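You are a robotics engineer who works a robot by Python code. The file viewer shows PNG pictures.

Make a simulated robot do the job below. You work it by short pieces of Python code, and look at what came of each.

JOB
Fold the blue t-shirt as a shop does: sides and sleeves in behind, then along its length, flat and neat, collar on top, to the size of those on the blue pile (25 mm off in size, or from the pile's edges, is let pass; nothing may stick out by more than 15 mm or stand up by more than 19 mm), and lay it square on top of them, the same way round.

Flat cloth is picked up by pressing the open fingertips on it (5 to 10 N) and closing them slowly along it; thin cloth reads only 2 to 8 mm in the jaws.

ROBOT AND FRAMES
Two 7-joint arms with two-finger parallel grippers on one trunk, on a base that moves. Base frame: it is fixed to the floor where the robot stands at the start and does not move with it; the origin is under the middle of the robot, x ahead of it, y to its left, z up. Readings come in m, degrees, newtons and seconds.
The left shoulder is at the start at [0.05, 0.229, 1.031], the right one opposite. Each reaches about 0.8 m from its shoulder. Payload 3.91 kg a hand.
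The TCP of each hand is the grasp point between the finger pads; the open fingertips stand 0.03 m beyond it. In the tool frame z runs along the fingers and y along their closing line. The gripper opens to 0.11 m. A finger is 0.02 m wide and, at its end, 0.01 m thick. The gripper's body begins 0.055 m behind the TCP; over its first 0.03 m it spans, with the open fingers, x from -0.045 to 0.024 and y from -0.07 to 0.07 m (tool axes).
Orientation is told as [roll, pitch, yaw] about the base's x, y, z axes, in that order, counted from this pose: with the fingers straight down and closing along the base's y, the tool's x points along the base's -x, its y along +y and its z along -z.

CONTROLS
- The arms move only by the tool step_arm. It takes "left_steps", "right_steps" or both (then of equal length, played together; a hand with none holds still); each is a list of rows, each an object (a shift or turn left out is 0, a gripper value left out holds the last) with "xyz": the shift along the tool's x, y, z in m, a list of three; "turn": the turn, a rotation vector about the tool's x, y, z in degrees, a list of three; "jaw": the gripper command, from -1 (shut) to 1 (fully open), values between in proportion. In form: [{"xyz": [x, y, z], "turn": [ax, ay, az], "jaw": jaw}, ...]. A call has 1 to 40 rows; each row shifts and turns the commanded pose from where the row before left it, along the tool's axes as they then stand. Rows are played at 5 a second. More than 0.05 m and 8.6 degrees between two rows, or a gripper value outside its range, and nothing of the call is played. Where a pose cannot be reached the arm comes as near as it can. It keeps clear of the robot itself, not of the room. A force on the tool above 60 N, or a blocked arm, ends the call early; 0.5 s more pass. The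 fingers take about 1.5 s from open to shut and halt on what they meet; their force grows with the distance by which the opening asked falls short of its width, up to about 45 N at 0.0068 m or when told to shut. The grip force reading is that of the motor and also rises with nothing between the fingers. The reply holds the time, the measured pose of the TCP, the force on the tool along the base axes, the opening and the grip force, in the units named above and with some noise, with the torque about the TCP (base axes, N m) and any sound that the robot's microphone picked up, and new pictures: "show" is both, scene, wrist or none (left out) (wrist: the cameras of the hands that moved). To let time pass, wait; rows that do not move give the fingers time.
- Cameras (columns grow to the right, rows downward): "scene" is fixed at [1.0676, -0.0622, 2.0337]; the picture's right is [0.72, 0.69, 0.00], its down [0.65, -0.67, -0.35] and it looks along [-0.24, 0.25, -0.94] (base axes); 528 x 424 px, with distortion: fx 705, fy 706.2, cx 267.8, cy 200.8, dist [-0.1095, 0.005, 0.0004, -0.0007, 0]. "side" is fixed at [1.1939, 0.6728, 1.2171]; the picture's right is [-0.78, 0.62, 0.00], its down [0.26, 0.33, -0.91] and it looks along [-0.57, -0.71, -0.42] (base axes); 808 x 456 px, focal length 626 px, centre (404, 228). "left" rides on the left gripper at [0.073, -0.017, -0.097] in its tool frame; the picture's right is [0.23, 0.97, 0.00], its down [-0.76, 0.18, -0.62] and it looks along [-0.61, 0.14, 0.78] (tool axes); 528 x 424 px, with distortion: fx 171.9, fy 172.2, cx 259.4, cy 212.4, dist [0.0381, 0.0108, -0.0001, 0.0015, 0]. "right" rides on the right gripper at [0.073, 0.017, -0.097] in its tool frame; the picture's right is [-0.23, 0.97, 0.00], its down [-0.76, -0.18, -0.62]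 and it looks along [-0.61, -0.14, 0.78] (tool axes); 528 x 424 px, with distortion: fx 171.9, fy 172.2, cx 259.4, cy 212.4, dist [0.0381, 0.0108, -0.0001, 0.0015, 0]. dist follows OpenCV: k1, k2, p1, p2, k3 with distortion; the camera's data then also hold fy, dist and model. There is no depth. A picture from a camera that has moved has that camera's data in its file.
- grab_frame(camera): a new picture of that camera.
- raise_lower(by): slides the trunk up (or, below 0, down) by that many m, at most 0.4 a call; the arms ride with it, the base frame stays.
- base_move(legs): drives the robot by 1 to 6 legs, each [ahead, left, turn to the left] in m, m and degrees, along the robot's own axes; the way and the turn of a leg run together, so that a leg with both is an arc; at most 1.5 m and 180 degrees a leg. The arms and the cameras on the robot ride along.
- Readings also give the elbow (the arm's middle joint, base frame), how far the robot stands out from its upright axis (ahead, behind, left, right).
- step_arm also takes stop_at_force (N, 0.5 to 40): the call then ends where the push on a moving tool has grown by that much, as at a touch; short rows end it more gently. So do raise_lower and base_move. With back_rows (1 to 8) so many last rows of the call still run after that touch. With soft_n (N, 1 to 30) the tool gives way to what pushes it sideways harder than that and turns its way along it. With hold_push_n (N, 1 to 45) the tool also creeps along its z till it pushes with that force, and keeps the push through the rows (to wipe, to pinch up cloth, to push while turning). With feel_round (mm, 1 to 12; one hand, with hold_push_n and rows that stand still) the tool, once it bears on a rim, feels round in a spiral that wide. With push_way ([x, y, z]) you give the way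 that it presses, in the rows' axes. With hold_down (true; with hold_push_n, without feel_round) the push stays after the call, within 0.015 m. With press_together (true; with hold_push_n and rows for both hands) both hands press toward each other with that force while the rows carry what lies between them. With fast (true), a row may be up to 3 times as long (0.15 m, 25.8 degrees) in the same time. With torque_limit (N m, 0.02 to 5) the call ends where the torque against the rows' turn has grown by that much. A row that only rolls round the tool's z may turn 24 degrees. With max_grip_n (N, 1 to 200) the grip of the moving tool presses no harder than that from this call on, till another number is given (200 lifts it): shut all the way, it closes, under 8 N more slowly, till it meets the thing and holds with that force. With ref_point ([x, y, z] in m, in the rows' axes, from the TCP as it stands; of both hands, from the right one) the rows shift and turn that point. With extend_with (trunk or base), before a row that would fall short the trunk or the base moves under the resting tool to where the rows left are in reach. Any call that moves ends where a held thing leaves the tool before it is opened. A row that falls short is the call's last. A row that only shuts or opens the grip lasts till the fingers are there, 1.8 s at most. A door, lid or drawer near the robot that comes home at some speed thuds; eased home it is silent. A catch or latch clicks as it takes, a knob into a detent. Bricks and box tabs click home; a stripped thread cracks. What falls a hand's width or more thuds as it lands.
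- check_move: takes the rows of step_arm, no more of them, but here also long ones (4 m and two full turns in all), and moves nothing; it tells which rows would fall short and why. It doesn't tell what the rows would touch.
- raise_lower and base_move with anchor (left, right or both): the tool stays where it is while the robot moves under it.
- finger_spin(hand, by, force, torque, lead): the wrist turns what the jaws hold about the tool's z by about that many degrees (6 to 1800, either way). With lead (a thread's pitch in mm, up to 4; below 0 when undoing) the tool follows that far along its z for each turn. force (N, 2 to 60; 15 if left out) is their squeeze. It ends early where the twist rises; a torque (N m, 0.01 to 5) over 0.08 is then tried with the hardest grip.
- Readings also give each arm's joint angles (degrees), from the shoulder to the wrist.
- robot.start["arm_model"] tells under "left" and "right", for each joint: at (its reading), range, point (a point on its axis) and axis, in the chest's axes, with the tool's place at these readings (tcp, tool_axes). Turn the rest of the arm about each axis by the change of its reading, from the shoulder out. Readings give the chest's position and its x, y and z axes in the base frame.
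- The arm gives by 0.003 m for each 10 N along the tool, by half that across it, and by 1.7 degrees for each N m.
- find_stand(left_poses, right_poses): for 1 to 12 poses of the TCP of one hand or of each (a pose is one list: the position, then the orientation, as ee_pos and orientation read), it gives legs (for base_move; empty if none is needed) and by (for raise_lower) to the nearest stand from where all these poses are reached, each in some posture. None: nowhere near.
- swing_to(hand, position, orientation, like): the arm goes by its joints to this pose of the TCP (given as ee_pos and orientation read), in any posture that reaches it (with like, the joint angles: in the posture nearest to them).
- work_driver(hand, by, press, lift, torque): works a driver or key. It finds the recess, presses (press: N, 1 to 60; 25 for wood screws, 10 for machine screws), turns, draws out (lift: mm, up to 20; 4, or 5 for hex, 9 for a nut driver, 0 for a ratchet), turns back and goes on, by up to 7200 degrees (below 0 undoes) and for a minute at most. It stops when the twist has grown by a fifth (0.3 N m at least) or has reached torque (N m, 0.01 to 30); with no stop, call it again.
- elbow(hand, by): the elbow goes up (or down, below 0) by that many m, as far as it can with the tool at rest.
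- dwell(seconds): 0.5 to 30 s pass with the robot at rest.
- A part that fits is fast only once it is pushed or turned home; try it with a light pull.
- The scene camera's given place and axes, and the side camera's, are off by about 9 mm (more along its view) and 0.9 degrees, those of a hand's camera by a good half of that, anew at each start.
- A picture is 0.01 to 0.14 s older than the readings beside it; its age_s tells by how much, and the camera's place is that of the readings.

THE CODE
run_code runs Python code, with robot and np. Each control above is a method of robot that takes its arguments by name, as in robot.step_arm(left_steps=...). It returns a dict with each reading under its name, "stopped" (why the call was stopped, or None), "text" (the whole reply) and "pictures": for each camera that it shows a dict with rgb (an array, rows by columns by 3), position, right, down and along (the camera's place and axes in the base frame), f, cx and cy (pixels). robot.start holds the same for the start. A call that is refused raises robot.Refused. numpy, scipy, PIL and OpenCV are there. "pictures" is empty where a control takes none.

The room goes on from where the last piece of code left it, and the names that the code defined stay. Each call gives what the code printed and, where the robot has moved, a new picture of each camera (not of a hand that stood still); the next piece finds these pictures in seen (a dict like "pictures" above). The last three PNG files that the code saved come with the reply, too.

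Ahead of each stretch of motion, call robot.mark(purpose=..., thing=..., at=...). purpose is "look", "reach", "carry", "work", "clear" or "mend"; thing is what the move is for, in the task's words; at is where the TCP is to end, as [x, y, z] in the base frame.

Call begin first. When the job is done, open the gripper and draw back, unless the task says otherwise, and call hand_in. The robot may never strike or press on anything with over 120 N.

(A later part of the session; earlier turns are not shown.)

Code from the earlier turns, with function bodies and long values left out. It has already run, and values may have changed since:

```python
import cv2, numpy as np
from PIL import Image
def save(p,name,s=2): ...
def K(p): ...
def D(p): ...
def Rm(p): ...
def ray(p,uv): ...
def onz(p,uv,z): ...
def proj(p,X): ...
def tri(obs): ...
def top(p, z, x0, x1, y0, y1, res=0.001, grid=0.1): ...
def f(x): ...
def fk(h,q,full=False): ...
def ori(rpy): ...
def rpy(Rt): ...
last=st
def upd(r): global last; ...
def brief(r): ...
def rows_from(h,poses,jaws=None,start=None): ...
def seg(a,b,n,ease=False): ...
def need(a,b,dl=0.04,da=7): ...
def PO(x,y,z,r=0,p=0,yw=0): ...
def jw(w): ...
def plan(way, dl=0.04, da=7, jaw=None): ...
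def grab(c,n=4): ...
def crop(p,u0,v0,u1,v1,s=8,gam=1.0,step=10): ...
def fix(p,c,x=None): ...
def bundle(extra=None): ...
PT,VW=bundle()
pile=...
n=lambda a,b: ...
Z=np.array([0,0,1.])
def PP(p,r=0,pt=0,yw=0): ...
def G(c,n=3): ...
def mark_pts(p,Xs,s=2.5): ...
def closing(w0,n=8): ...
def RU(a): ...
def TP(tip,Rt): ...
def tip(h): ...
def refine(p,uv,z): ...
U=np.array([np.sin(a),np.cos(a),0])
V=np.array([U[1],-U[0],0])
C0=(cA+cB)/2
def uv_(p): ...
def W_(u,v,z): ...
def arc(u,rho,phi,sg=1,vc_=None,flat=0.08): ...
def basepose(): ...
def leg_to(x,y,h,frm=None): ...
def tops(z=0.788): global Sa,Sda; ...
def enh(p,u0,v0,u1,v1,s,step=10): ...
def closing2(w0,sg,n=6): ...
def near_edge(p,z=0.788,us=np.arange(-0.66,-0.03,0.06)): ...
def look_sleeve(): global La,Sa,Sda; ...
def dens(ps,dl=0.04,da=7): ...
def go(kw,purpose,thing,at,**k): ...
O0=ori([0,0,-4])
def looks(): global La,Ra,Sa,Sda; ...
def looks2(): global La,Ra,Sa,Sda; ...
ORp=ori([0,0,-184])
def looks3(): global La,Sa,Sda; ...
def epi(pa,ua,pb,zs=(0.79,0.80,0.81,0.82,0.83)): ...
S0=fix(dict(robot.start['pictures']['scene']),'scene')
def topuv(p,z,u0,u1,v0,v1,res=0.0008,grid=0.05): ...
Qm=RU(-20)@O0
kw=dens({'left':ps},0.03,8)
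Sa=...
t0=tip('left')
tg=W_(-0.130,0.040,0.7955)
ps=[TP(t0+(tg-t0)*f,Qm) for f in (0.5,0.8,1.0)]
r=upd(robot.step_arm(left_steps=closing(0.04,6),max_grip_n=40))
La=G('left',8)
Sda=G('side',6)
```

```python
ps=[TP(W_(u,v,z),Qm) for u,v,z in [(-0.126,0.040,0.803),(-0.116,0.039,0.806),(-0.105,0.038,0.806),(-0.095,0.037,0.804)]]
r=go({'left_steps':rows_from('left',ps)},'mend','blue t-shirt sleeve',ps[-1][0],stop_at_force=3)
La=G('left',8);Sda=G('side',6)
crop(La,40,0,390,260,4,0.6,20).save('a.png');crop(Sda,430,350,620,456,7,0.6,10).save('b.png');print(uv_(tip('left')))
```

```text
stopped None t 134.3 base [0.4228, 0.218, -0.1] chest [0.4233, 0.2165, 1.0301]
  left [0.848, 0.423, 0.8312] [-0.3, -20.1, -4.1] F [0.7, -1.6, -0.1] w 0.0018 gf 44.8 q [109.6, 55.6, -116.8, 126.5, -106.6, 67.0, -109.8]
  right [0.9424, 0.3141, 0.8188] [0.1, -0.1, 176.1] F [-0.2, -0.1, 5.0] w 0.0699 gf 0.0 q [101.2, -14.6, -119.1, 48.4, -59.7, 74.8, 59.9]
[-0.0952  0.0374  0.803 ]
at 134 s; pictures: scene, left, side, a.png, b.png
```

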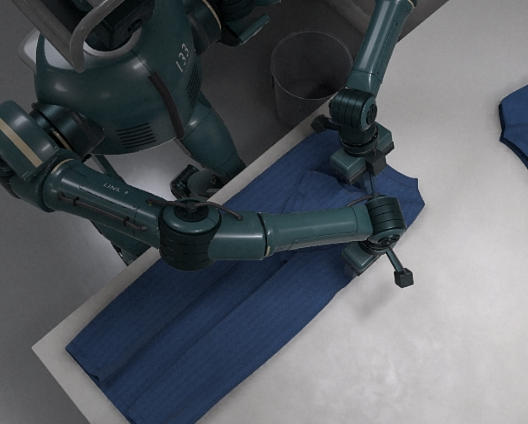

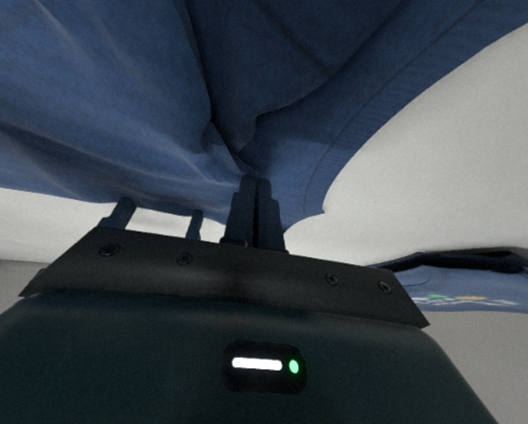

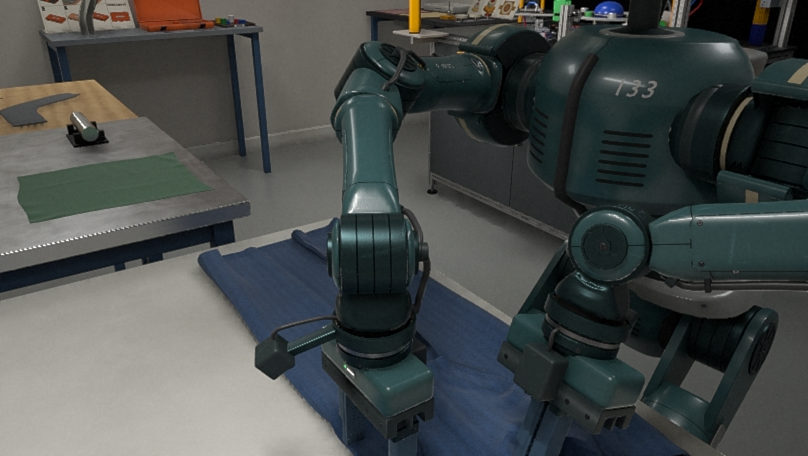

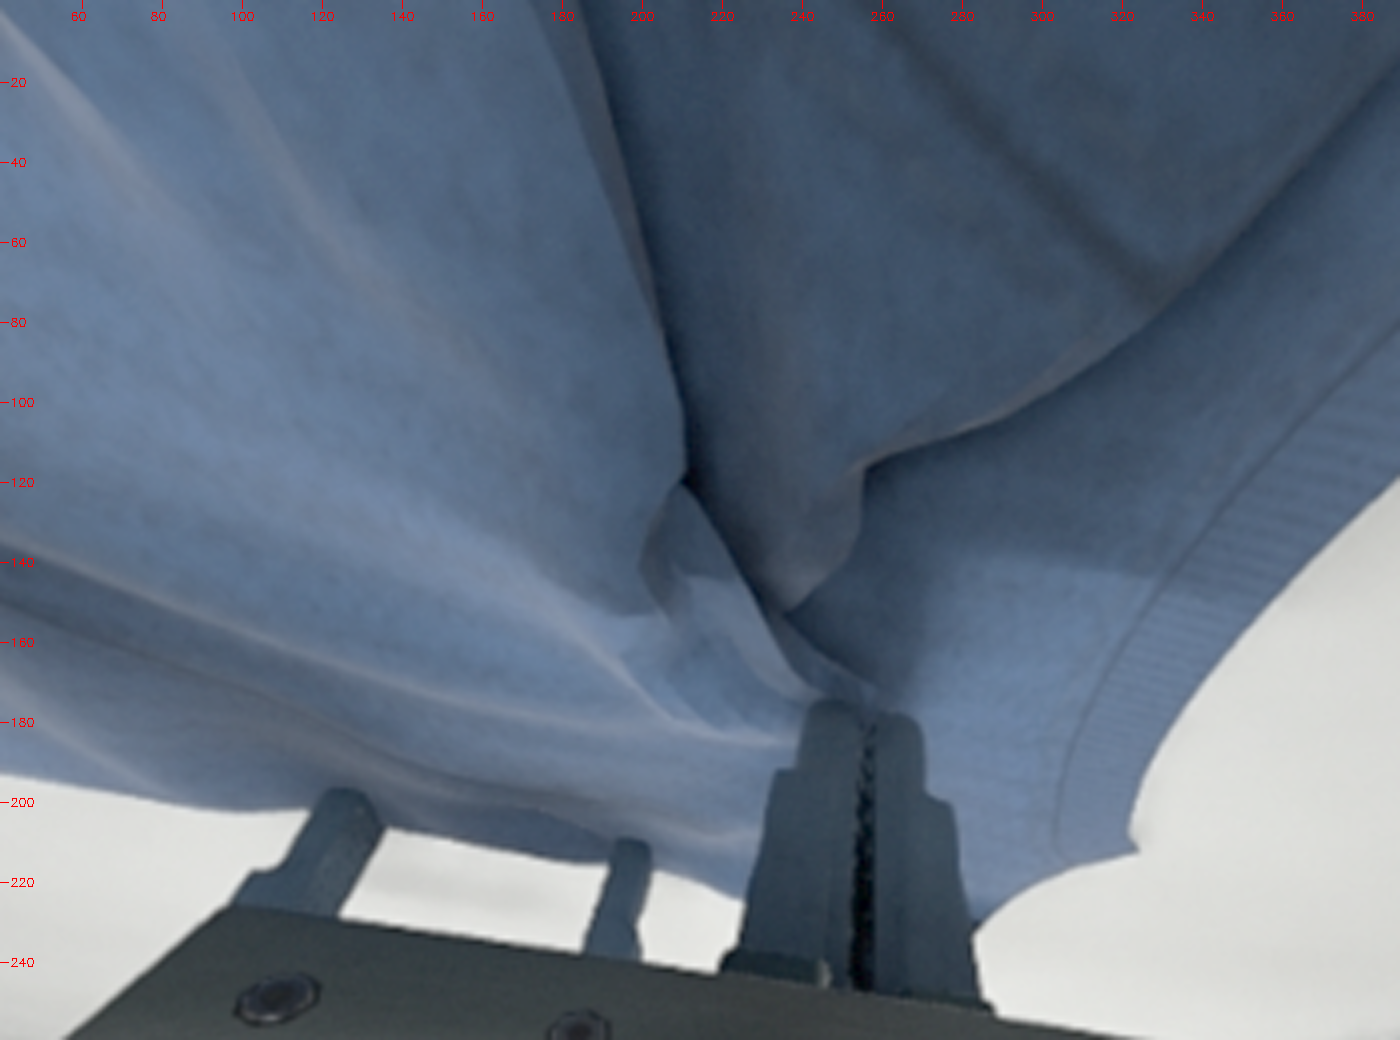

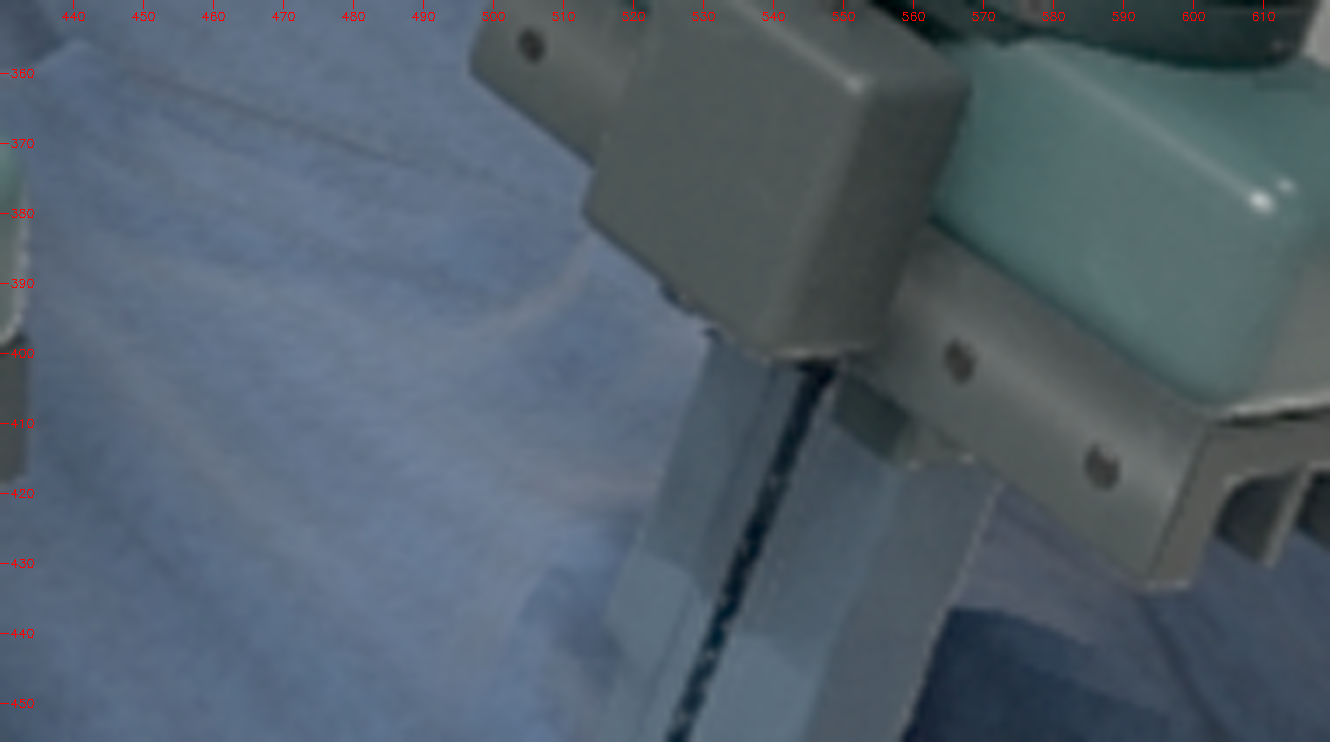

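```python
t0=tip('left')
ps=[TP(t0-Z*0.002,Qm),TP(t0-Z*0.002,Qm),TP(t0-Z*0.001,Qm),TP(t0+Z*0.015,Qm),TP(t0+Z*0.05-V*0.012,RU(-16)@O0),TP(t0+Z*0.085-V*0.035,RU(-10)@O0),TP(t0+Z*0.11-V*0.07,RU(-4)@O0),TP(t0+Z*0.12-V*0.10,O0)]
kw={'left_steps':rows_from('left',ps,[jw(0.010),jw(0.018),jw(0.024),jw(0.028),jw(0.035),jw(0.045),None,None])}
r=go(kw,'clear','blue t-shirt sleeve',ps[-1][0])
La=G('left',8);Sda=G('side',6);Sa=G('scene',8)
crop(La,40,0,420,260,3,0.6,20).save('a.png');crop(Sda,400,330,640,456,5,0.6,10).save('b.png');topuv(La,0.795,-0.36,0.03,-0.16,0.18,0.0004).save('c.png')
```

```text
stopped None t 136.7 base [0.4228, 0.218, -0.1] chest [0.4235, 0.2161, 1.0295]
  left [0.7586, 0.4282, 0.9538] [0.4, 0.0, -4.0] F [0.2, 0.0, 0.1] w 0.0448 gf 0.2 q [125.8, 57.6, -105.9, 127.2, -66.4, 91.0, -116.8]
  right [0.9425, 0.3139, 0.8188] [0.1, -0.1, 176.1] F [0.0, -0.3, 5.0] w 0.0699 gf 0.0 q [101.3, -14.6, -119.0, 48.4, -59.7, 74.9, 59.9]
at 137 s; pictures: scene, left, side, a.png, b.png, c.png
```

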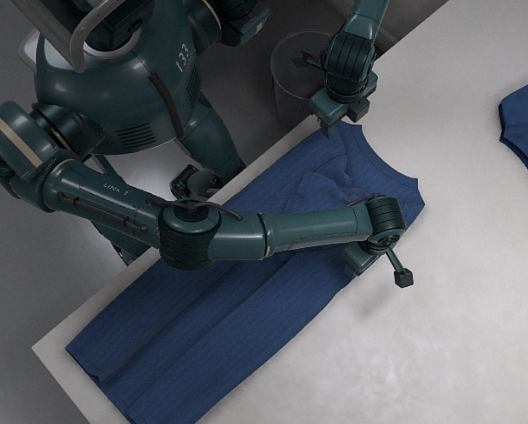

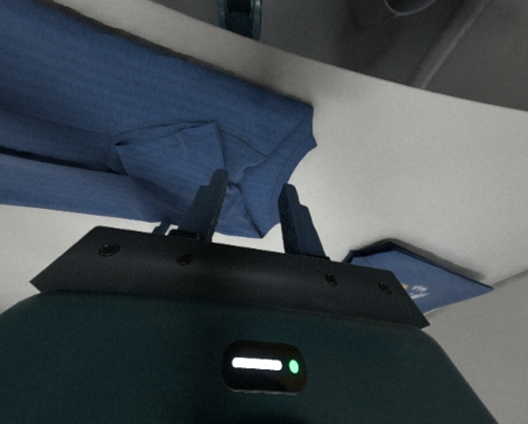

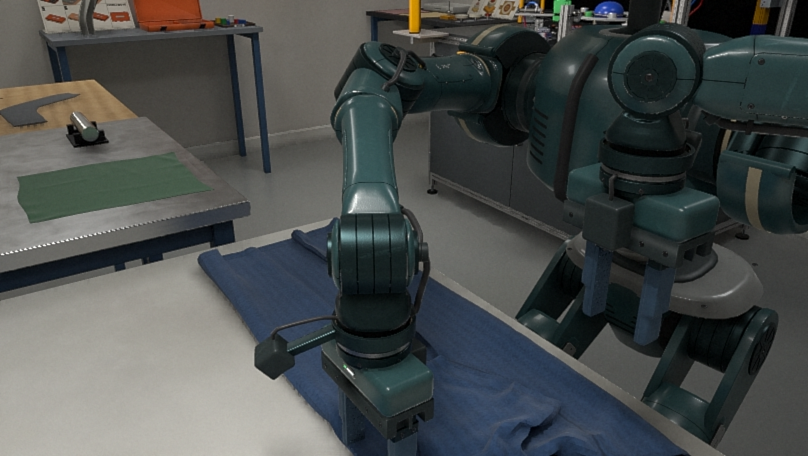

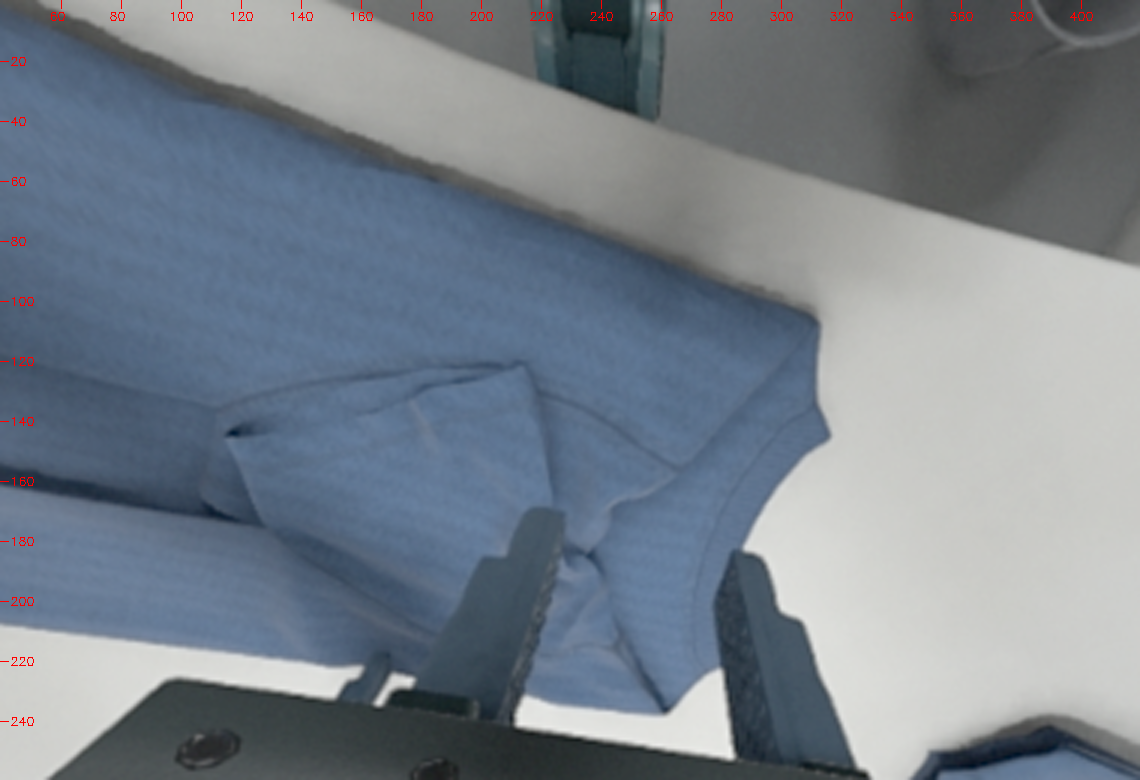

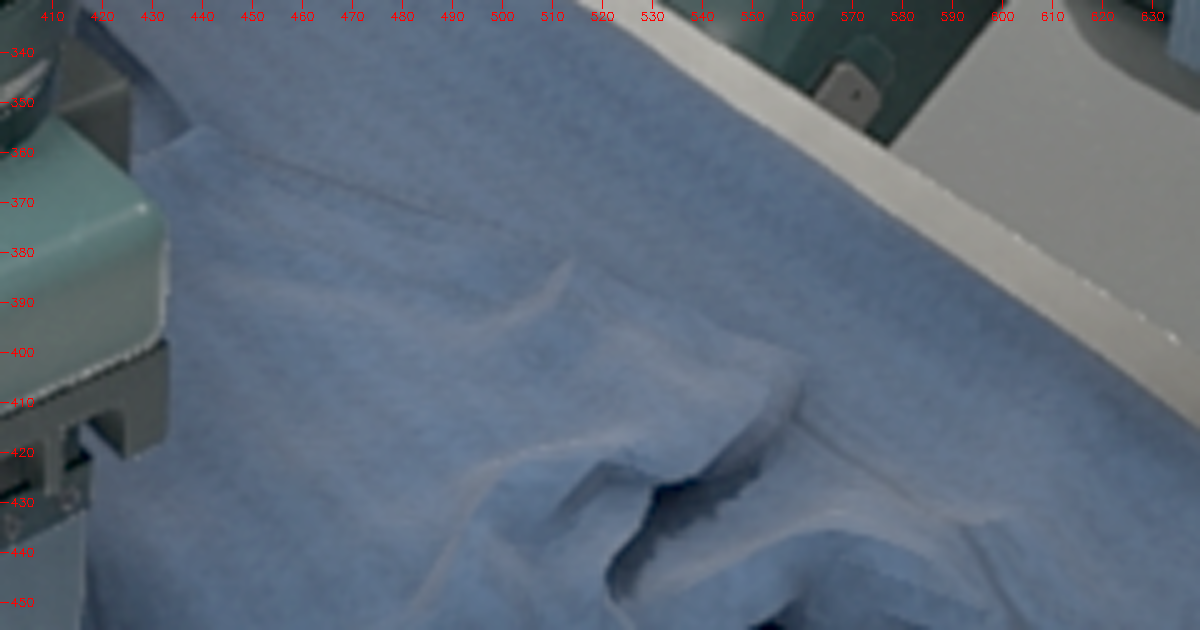

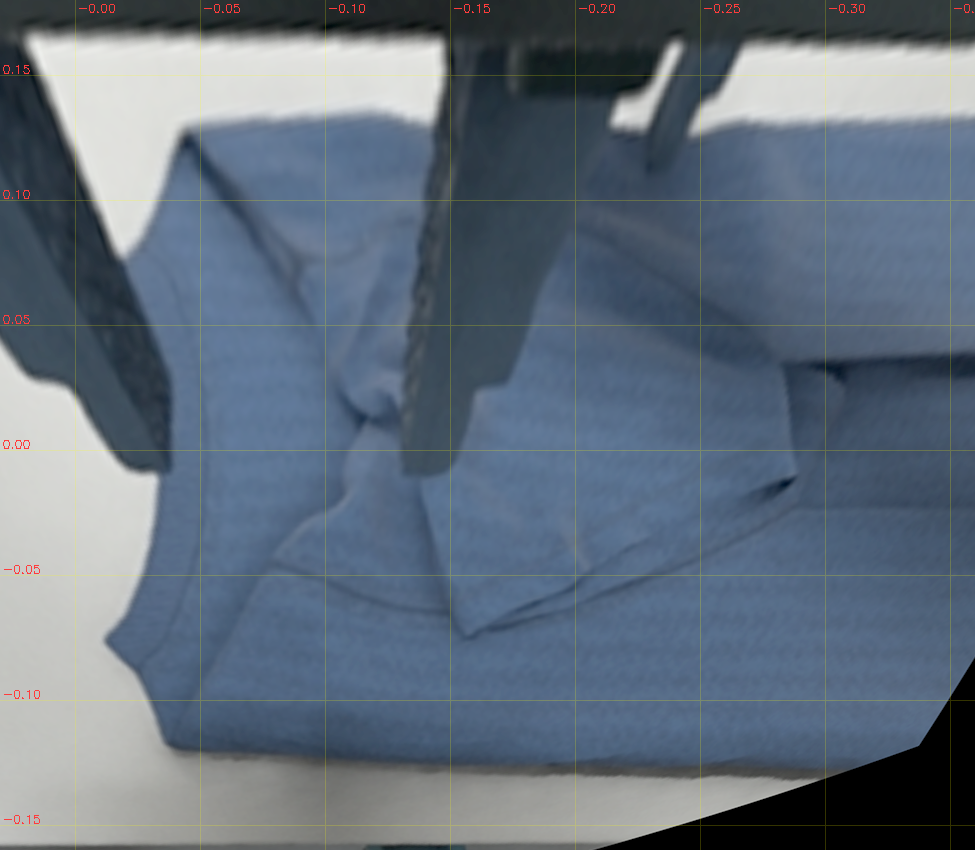

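```python
t0=tip('right')
ps=[TP(t0+Z*0.012,ORp),TP(t0+Z*0.05-U*0.01,ORp),TP(W_(-0.28,0.12,0.885),ORp),TP(W_(-0.45,0.105,0.90),ORp),TP(W_(-0.60,0.095,0.895),ORp),TP(W_(-0.66,0.09,0.88),ORp)]
kw=dens({'right':ps},0.045,8)
kw['right_steps'][4]['jaw']=float(jw(0.046))
r=go(kw,'reach','blue t-shirt hem',ps[-1][0])
Ra=G('right',8);Sda=G('side',8);Sa=G('scene',8);La=G('left',6)
topuv(Sa,0.788,-0.76,0.04,-0.2,0.2,0.0006).save('a.png');topuv(Sda,0.788,-0.76,0.04,-0.2,0.2,0.0006).save('b.png');Image.fromarray(cv2.resize(Ra['rgb'],None,fx=2.5,fy=2.5,interpolation=cv2.INTER_CUBIC)).save('c.png')
```

```text
stopped None t 139.9 base [0.4228, 0.218, -0.1] chest [0.4238, 0.2166, 1.0305]
  left [0.7591, 0.4287, 0.9535] [0.3, 0.1, -4.0] F [0.0, 0.2, 0.0] w 0.0448 gf 0.0 q [125.7, 57.6, -106.0, 127.2, -66.5, 90.9, -116.9]
  right [0.8698, -0.1454, 0.908] [0.0, 0.1, 176.0] F [0.0, 0.1, 0.1] w 0.0468 gf 0.2 q [124.0, 64.2, -121.3, 99.9, -76.2, 87.5, 35.3]
at 140 s; pictures: scene, right, side, a.png, b.png, c.png
```

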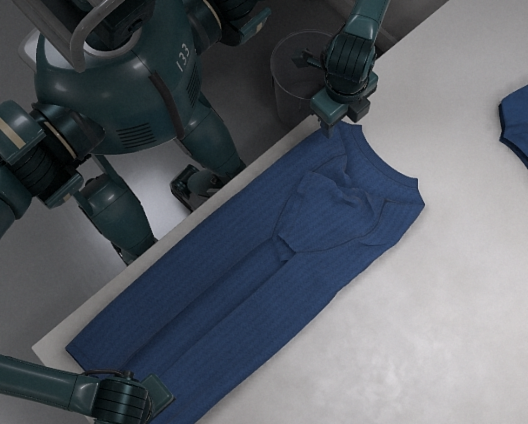

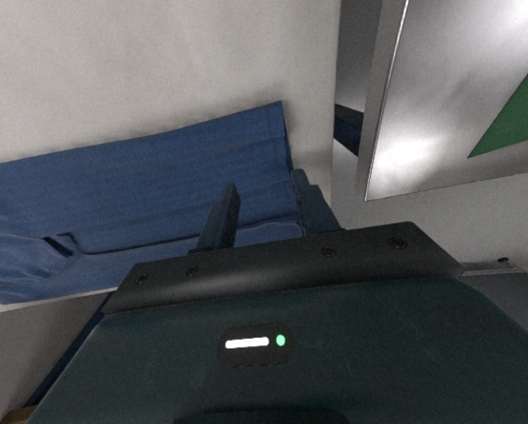

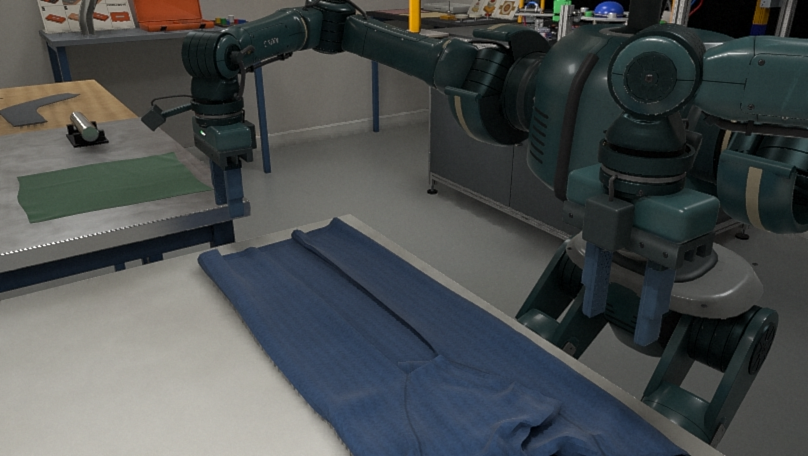

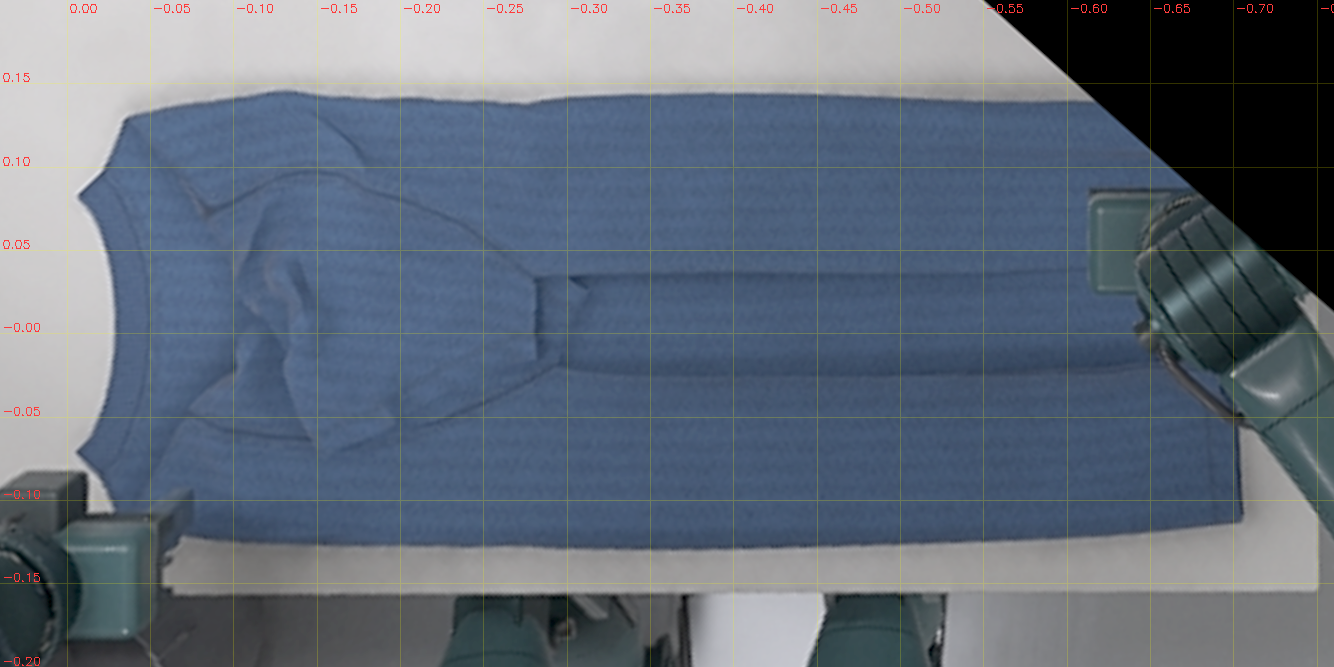

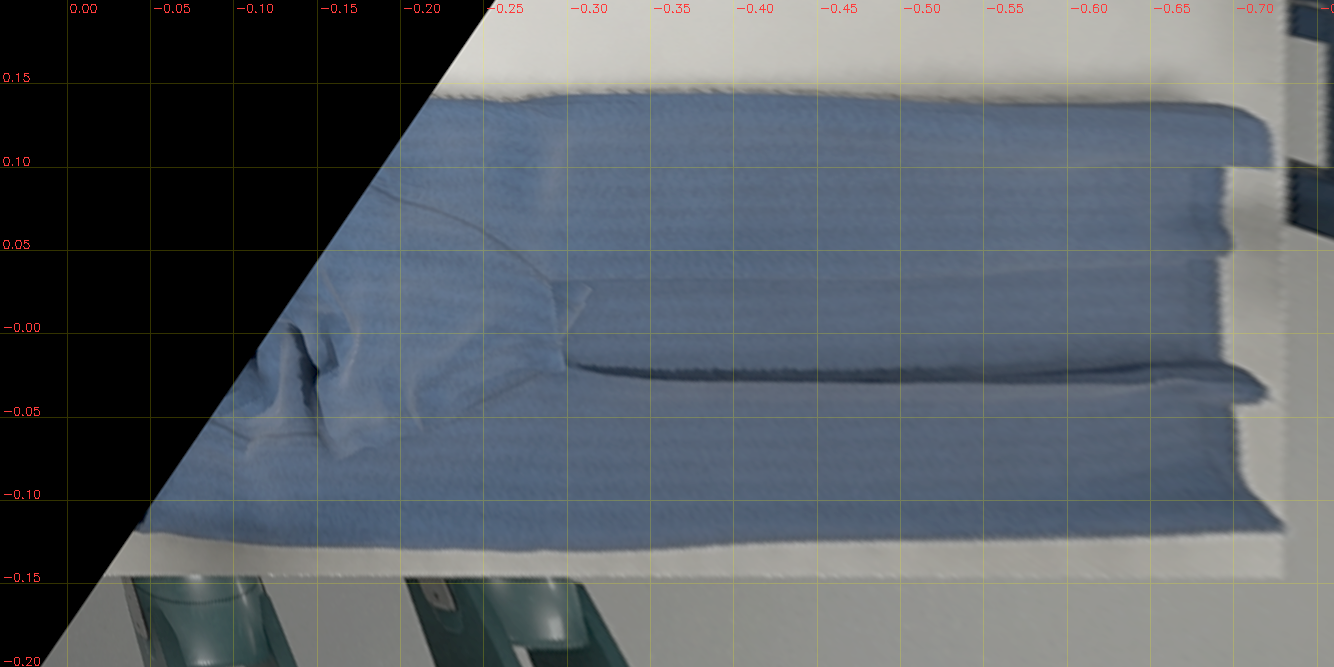

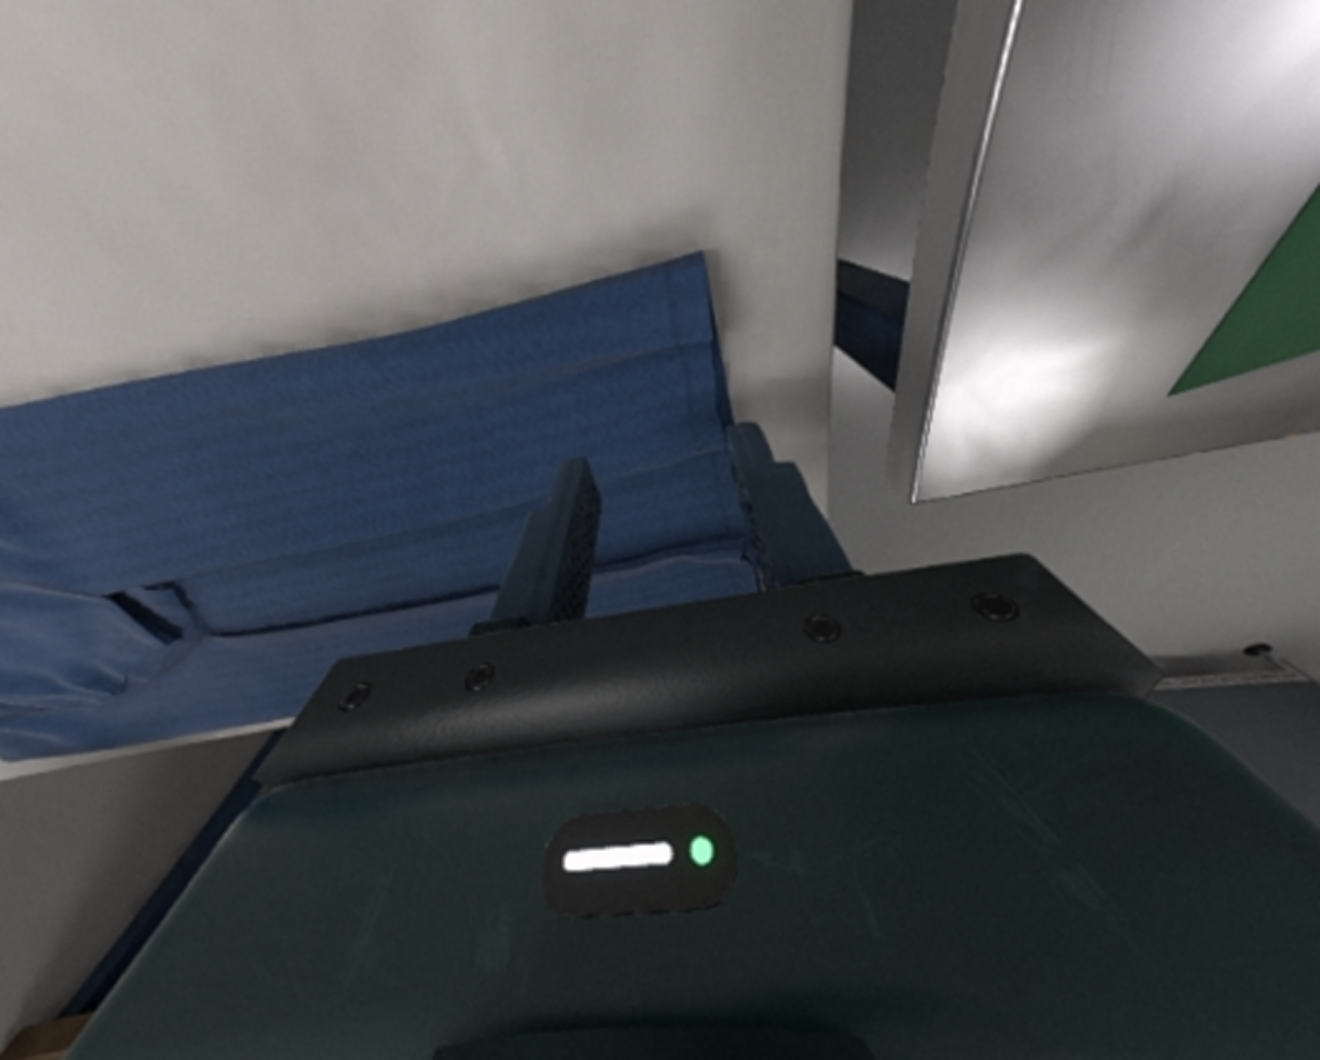

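```python
print(last['text'])
print(list(last.keys()))
print(pile)
am=robot.start['arm_model'];print(am)
topuv(Ra,0.788,-0.76,-0.45,-0.15,0.2,0.0004).save('a.png')
```

```text
time: 139.9
left_ee_pos: [0.7591, 0.4287, 0.9535]
left_orientation: [0.3, 0.1, -4.0]
left_wrist_force: [0.0, 0.2, 0.0]
left_moment: [-0.02, 0.01, 0.01]
left_grip_width: 0.0448
left_finger_force: 0.0
left_joint angles: [125.7, 57.6, -106.0, 127.2, -66.5, 90.9, -116.9]
left_elbow: [0.6259, 0.6959, 1.132]
right_ee_pos: [0.8698, -0.1454, 0.908]
right_orientation: [0.0, 0.1, 176.0]
right_wrist_force: [0.0, 0.1, 0.1]
right_moment: [-0.02, 0.0, -0.01]
right_grip_width: 0.0468
right_finger_force: 0.2
right_joint angles: [124.0, 64.2, -121.3, 99.9, -76.2, 87.5, 35.3]
right_elbow: [0.603, -0.2851, 1.106]
right joints allow a turn about the tool's z of: [140.0, -200.0]
trunk travel left (down, up): [-0.25, 0.253]
robot x, y, heading: [0.4228, 0.218, -0.1]
stands out: [0.55, 0.3, 0.54, 0.57]
chest position: [0.4238, 0.2166, 1.0305]
chest axes: [[1.0, -0.0017, -0.0001], [0.0017, 1.0, -0.0003], [0.0001, 0.0003, 1.0]]
['stopped', 'text', 'time', 'left_ee_pos', 'left_orientation', 'left_wrist_force', 'left_moment', 'left_grip_width', 'left_finger_force', 'left_joint angles', 'left_elbow', 'right_ee_pos', 'right_orientation', 'right_wrist_force', 'right_moment', 'right_grip_width', 'right_finger_force', 'right_joint angles', 'right_elbow', "right joints allow a turn about the tool's z of", 'trunk travel left (down, up)', 'robot x, y, heading', 'stands out', 'chest position', 'chest axes', 'pictures']
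{'colN': array([0.97003098, 0.68291504, 0.80813264]), 'colF': array([1.10877808, 0.64529   , 0.80813264]), 'shN': array([0.92764035, 0.74802233, 0.80813264]), 'shF': array([1.1954441 , 0.66965119, 0.80813264]), 'fN': array([1.01914375, 1.04551112, 0.80813264]), 'fF': array([1.28571407, 0.97021955, 0.80813264])}
{'left': {'at': [126.83, 39.6, -112.6, 72.09, -64.33, 100.42, -150.33], 'range': [[-66.0, 170.0], [-23.0, 147.0], [-147.0, 147.0], [2.0, 144.0], [-164.0, 164.0], [-115.0, 115.0], [-172.0, 172.0]], 'point': [[0.05, 0.1646, 0.0], [0.05, 0.229, 0.0], [0.1074, 0.2883, 0.043], [0.2552, 0.4124, 0.1441], [0.3449, 0.3827, 0.1704], [0.5198, 0.2846, 0.2081], [0.52, 0.2845, 0.1531]], 'axis': [[0.0, -1.0, 0.0], [-0.5994, 0.0, 0.8004], [-0.6168, -0.6374, -0.4619], [0.3573, 0.2961, -0.8858], [-0.8571, 0.4809, -0.185], [0.4893, 0.8721, -0.0001], [-0.0037, 0.0022, 1.0]], 'slides': [False, False, False, False, False, False, False], 'tcp': [0.5205, 0.2842, 0.0181], 'tool_axes': [[-1.0, -0.0065, -0.0037], [-0.0065, 1.0, -0.0022], [0.0037, -0.0022, -1.0]]}, 'right': {'at': [125.4, 22.06, -99.76, 83.79, -57.6, 97.54, -119.15], 'range': [[-66.0, 170.0], [-23.0, 147.0], [-147.0, 147.0], [2.0, 144.0], [-164.0, 164.0], [-115.0, 115.0], [-172.0, 172.0]], 'point': [[0.05, -0.1646, 0.0], [0.05, -0.229, 0.0], [0.1203, -0.2639, 0.0499], [0.2922, -0.3272, 0.168], [0.3523, -0.2534, 0.1913], [0.4501, -0.0764, 0.2187], [0.4499, -0.0761, 0.1637]], 'axis': [[0.0, -1.0, 0.0], [0.5793, 0.0, -0.8151], [0.7554, -0.3756, 0.5369], [-0.519, 0.157, 0.8402], [0.4793, 0.8674, 0.134], [-0.8757, 0.4829, 0.0066], [-0.0044, 0.0057, -1.0]], 'slides': [False, False, False, False, False, False, False], 'tcp': [0.4493, -0.0753, 0.0287], 'tool_axes': [[-1.0, -0.0049, 0.0044], [-0.0048, 1.0, 0.0057], [-0.0044, 0.0057,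 -1.0]]}}
at 140 s; pictures: a.png
```

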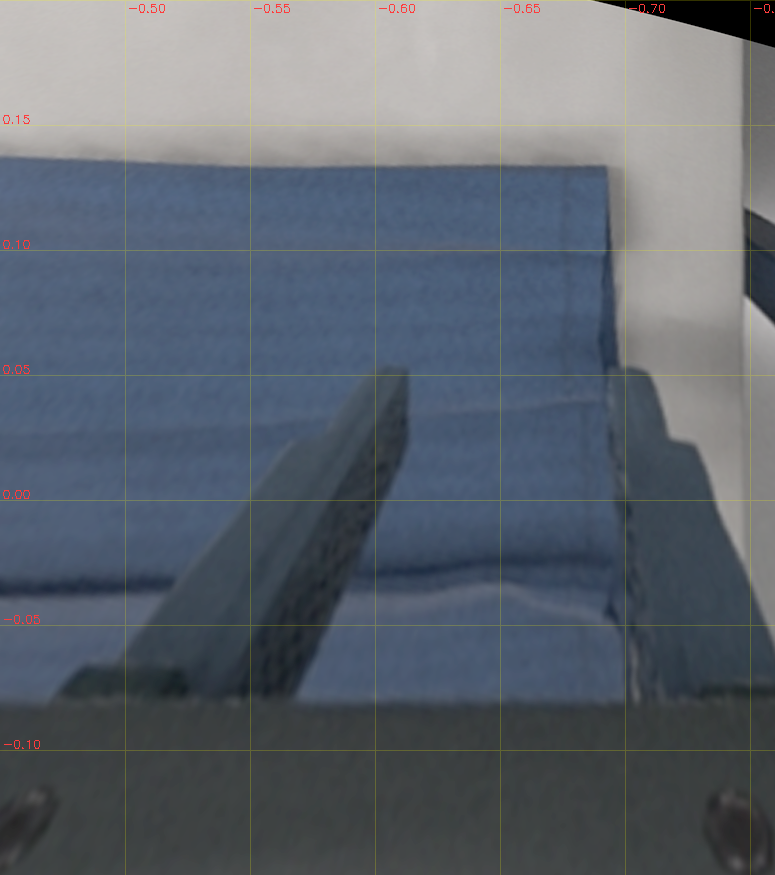

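```python
print(robot.start['text'][:1800])
im=top(Sa,0.12,-0.1,0.9,-0.4,1.1,0.0012,0.1);im=((im/255.)**0.55*255).astype(np.uint8);Image.fromarray(im).save('a.png')
save(((np.asarray(robot.start['pictures']['side']['rgb'])/255.)**0.6*255).astype(np.uint8),'b.png',1.7)
save(((np.asarray(robot.start['pictures']['scene']['rgb'])/255.)**0.6*255).astype(np.uint8),'c.png',2.4)
```

```text
time: 0.0
left_ee_pos: [0.5204, 0.2842, 1.0487]
left_orientation: [-0.1, -0.2, 0.4]
left_wrist_force: [0.0, 0.0, 0.0]
left_moment: [0.0, 0.0, 0.0]
left_grip_width: 0.11
left_finger_force: 0.1
left_joint angles: [126.8, 39.6, -112.6, 72.1, -64.3, 100.4, -150.3]
left_elbow: [0.2548, 0.412, 1.175]
right_ee_pos: [0.4492, -0.0754, 1.0593]
right_orientation: [0.3, 0.3, 0.3]
right_wrist_force: [0.0, 0.0, 0.0]
right_moment: [0.0, 0.0, 0.0]
right_grip_width: 0.11
right_finger_force: 0.0
right_joint angles: [125.4, 22.1, -99.8, 83.8, -57.6, 97.5, -119.2]
right_elbow: [0.292, -0.3268, 1.199]
trunk travel left (down, up): [-0.251, 0.252]
robot x, y, heading: [-0.0013, -0.0016, -0.1]
stands out: [0.57, 0.3, 0.48, 0.39]
chest position: [-0.0, -0.0001, 1.0308]
chest axes: [[1.0, 0.0, 0.0], [0.0, 1.0, 0.0], [0.0, 0.0, 1.0]]
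at 140 s; pictures: a.png, b.png, c.png
```

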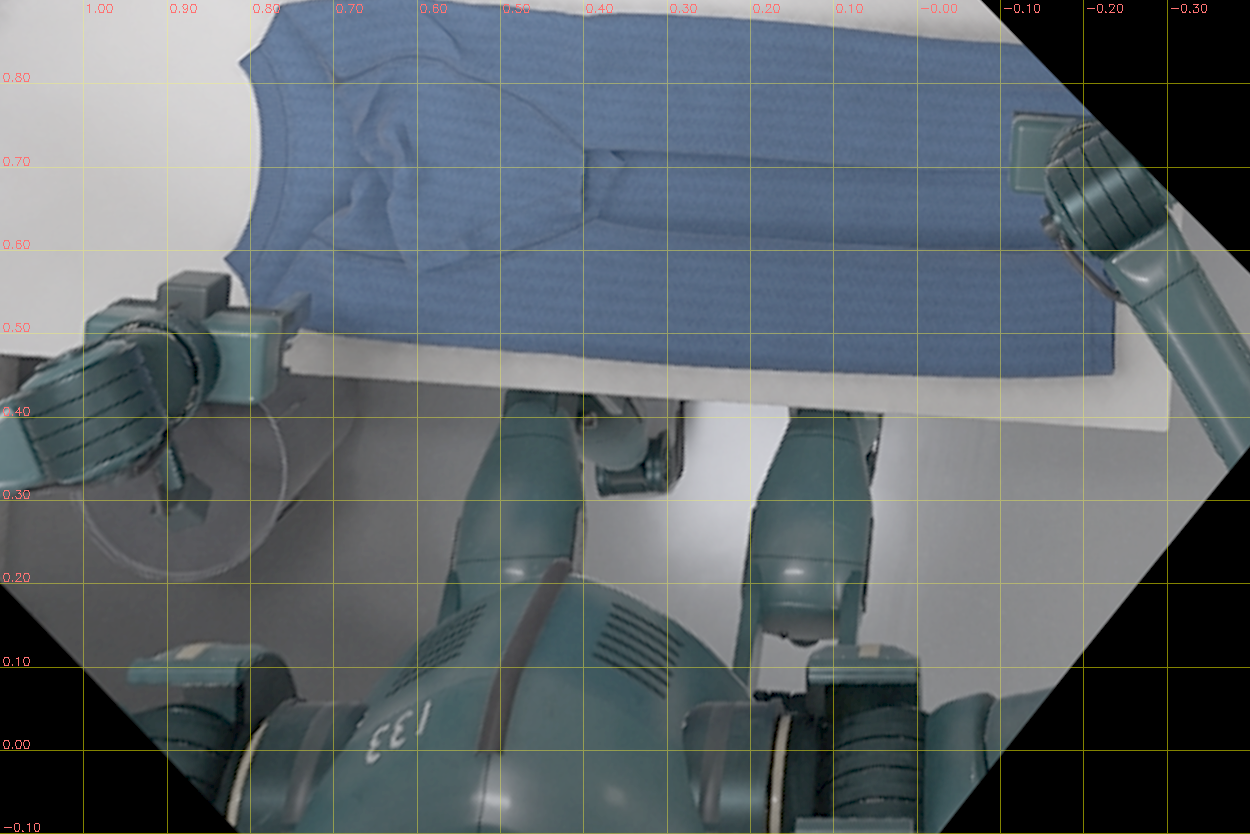

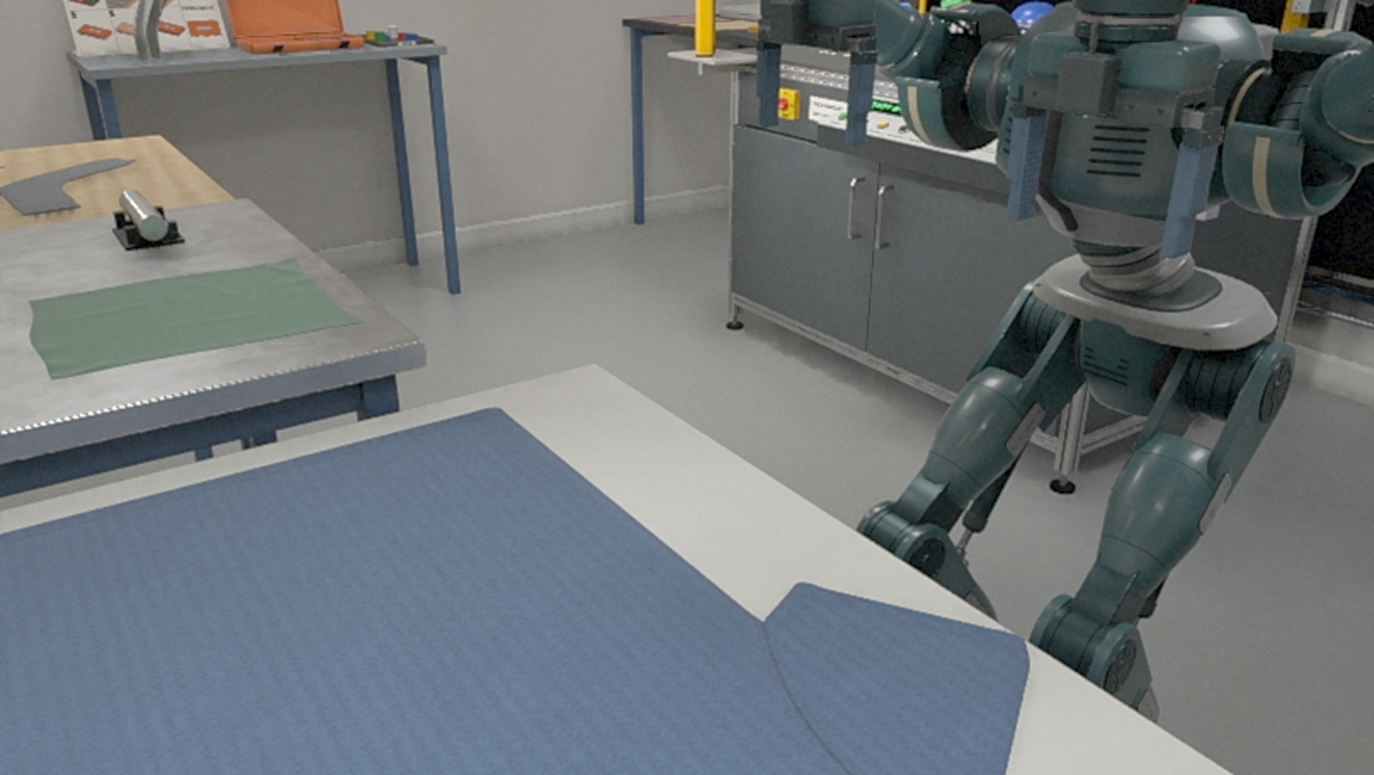

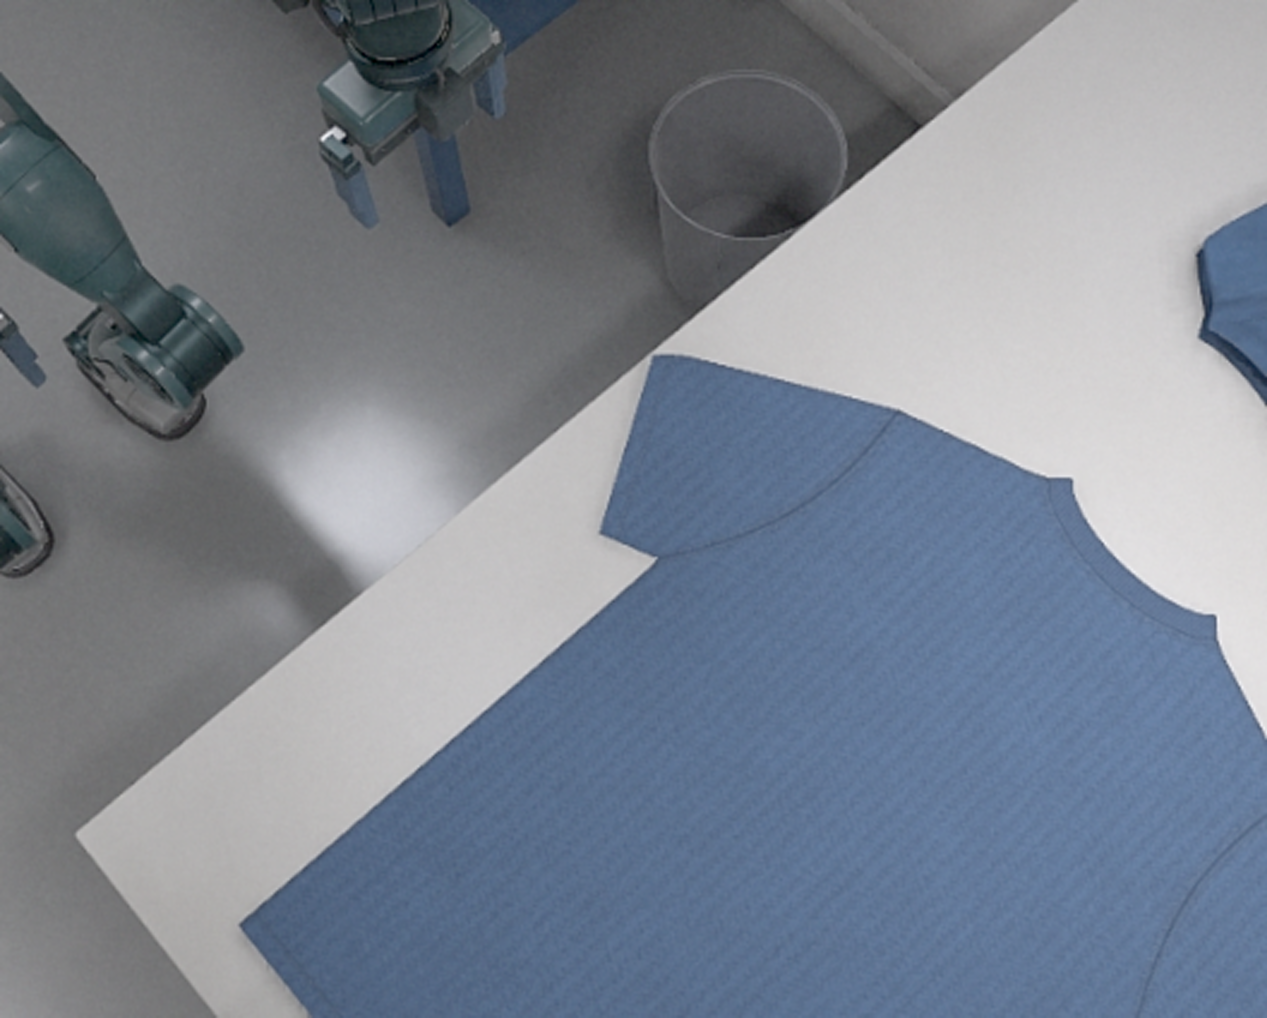

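```python
Sd0=fix(dict(robot.start['pictures']['side']),'side')
crop(S0,0,60,130,250,6,0.6,10).save('a.png');crop(Sd0,490,230,730,430,5,0.6,10).save('b.png')
print(tri([(S0,(79,144)),(Sd0,(641,382))]))
for uv in [(70,183),(30,142)]: print(onz(S0,uv,0.01))
```

```text
(array([0.17465888, 0.15666814, 0.4130736 ]), [0.0021, 0.0021])
[0.03759271 0.10212109 0.01      ]
[-0.16706449  0.10401291  0.01      ]
at 140 s; pictures: a.png, b.png
```

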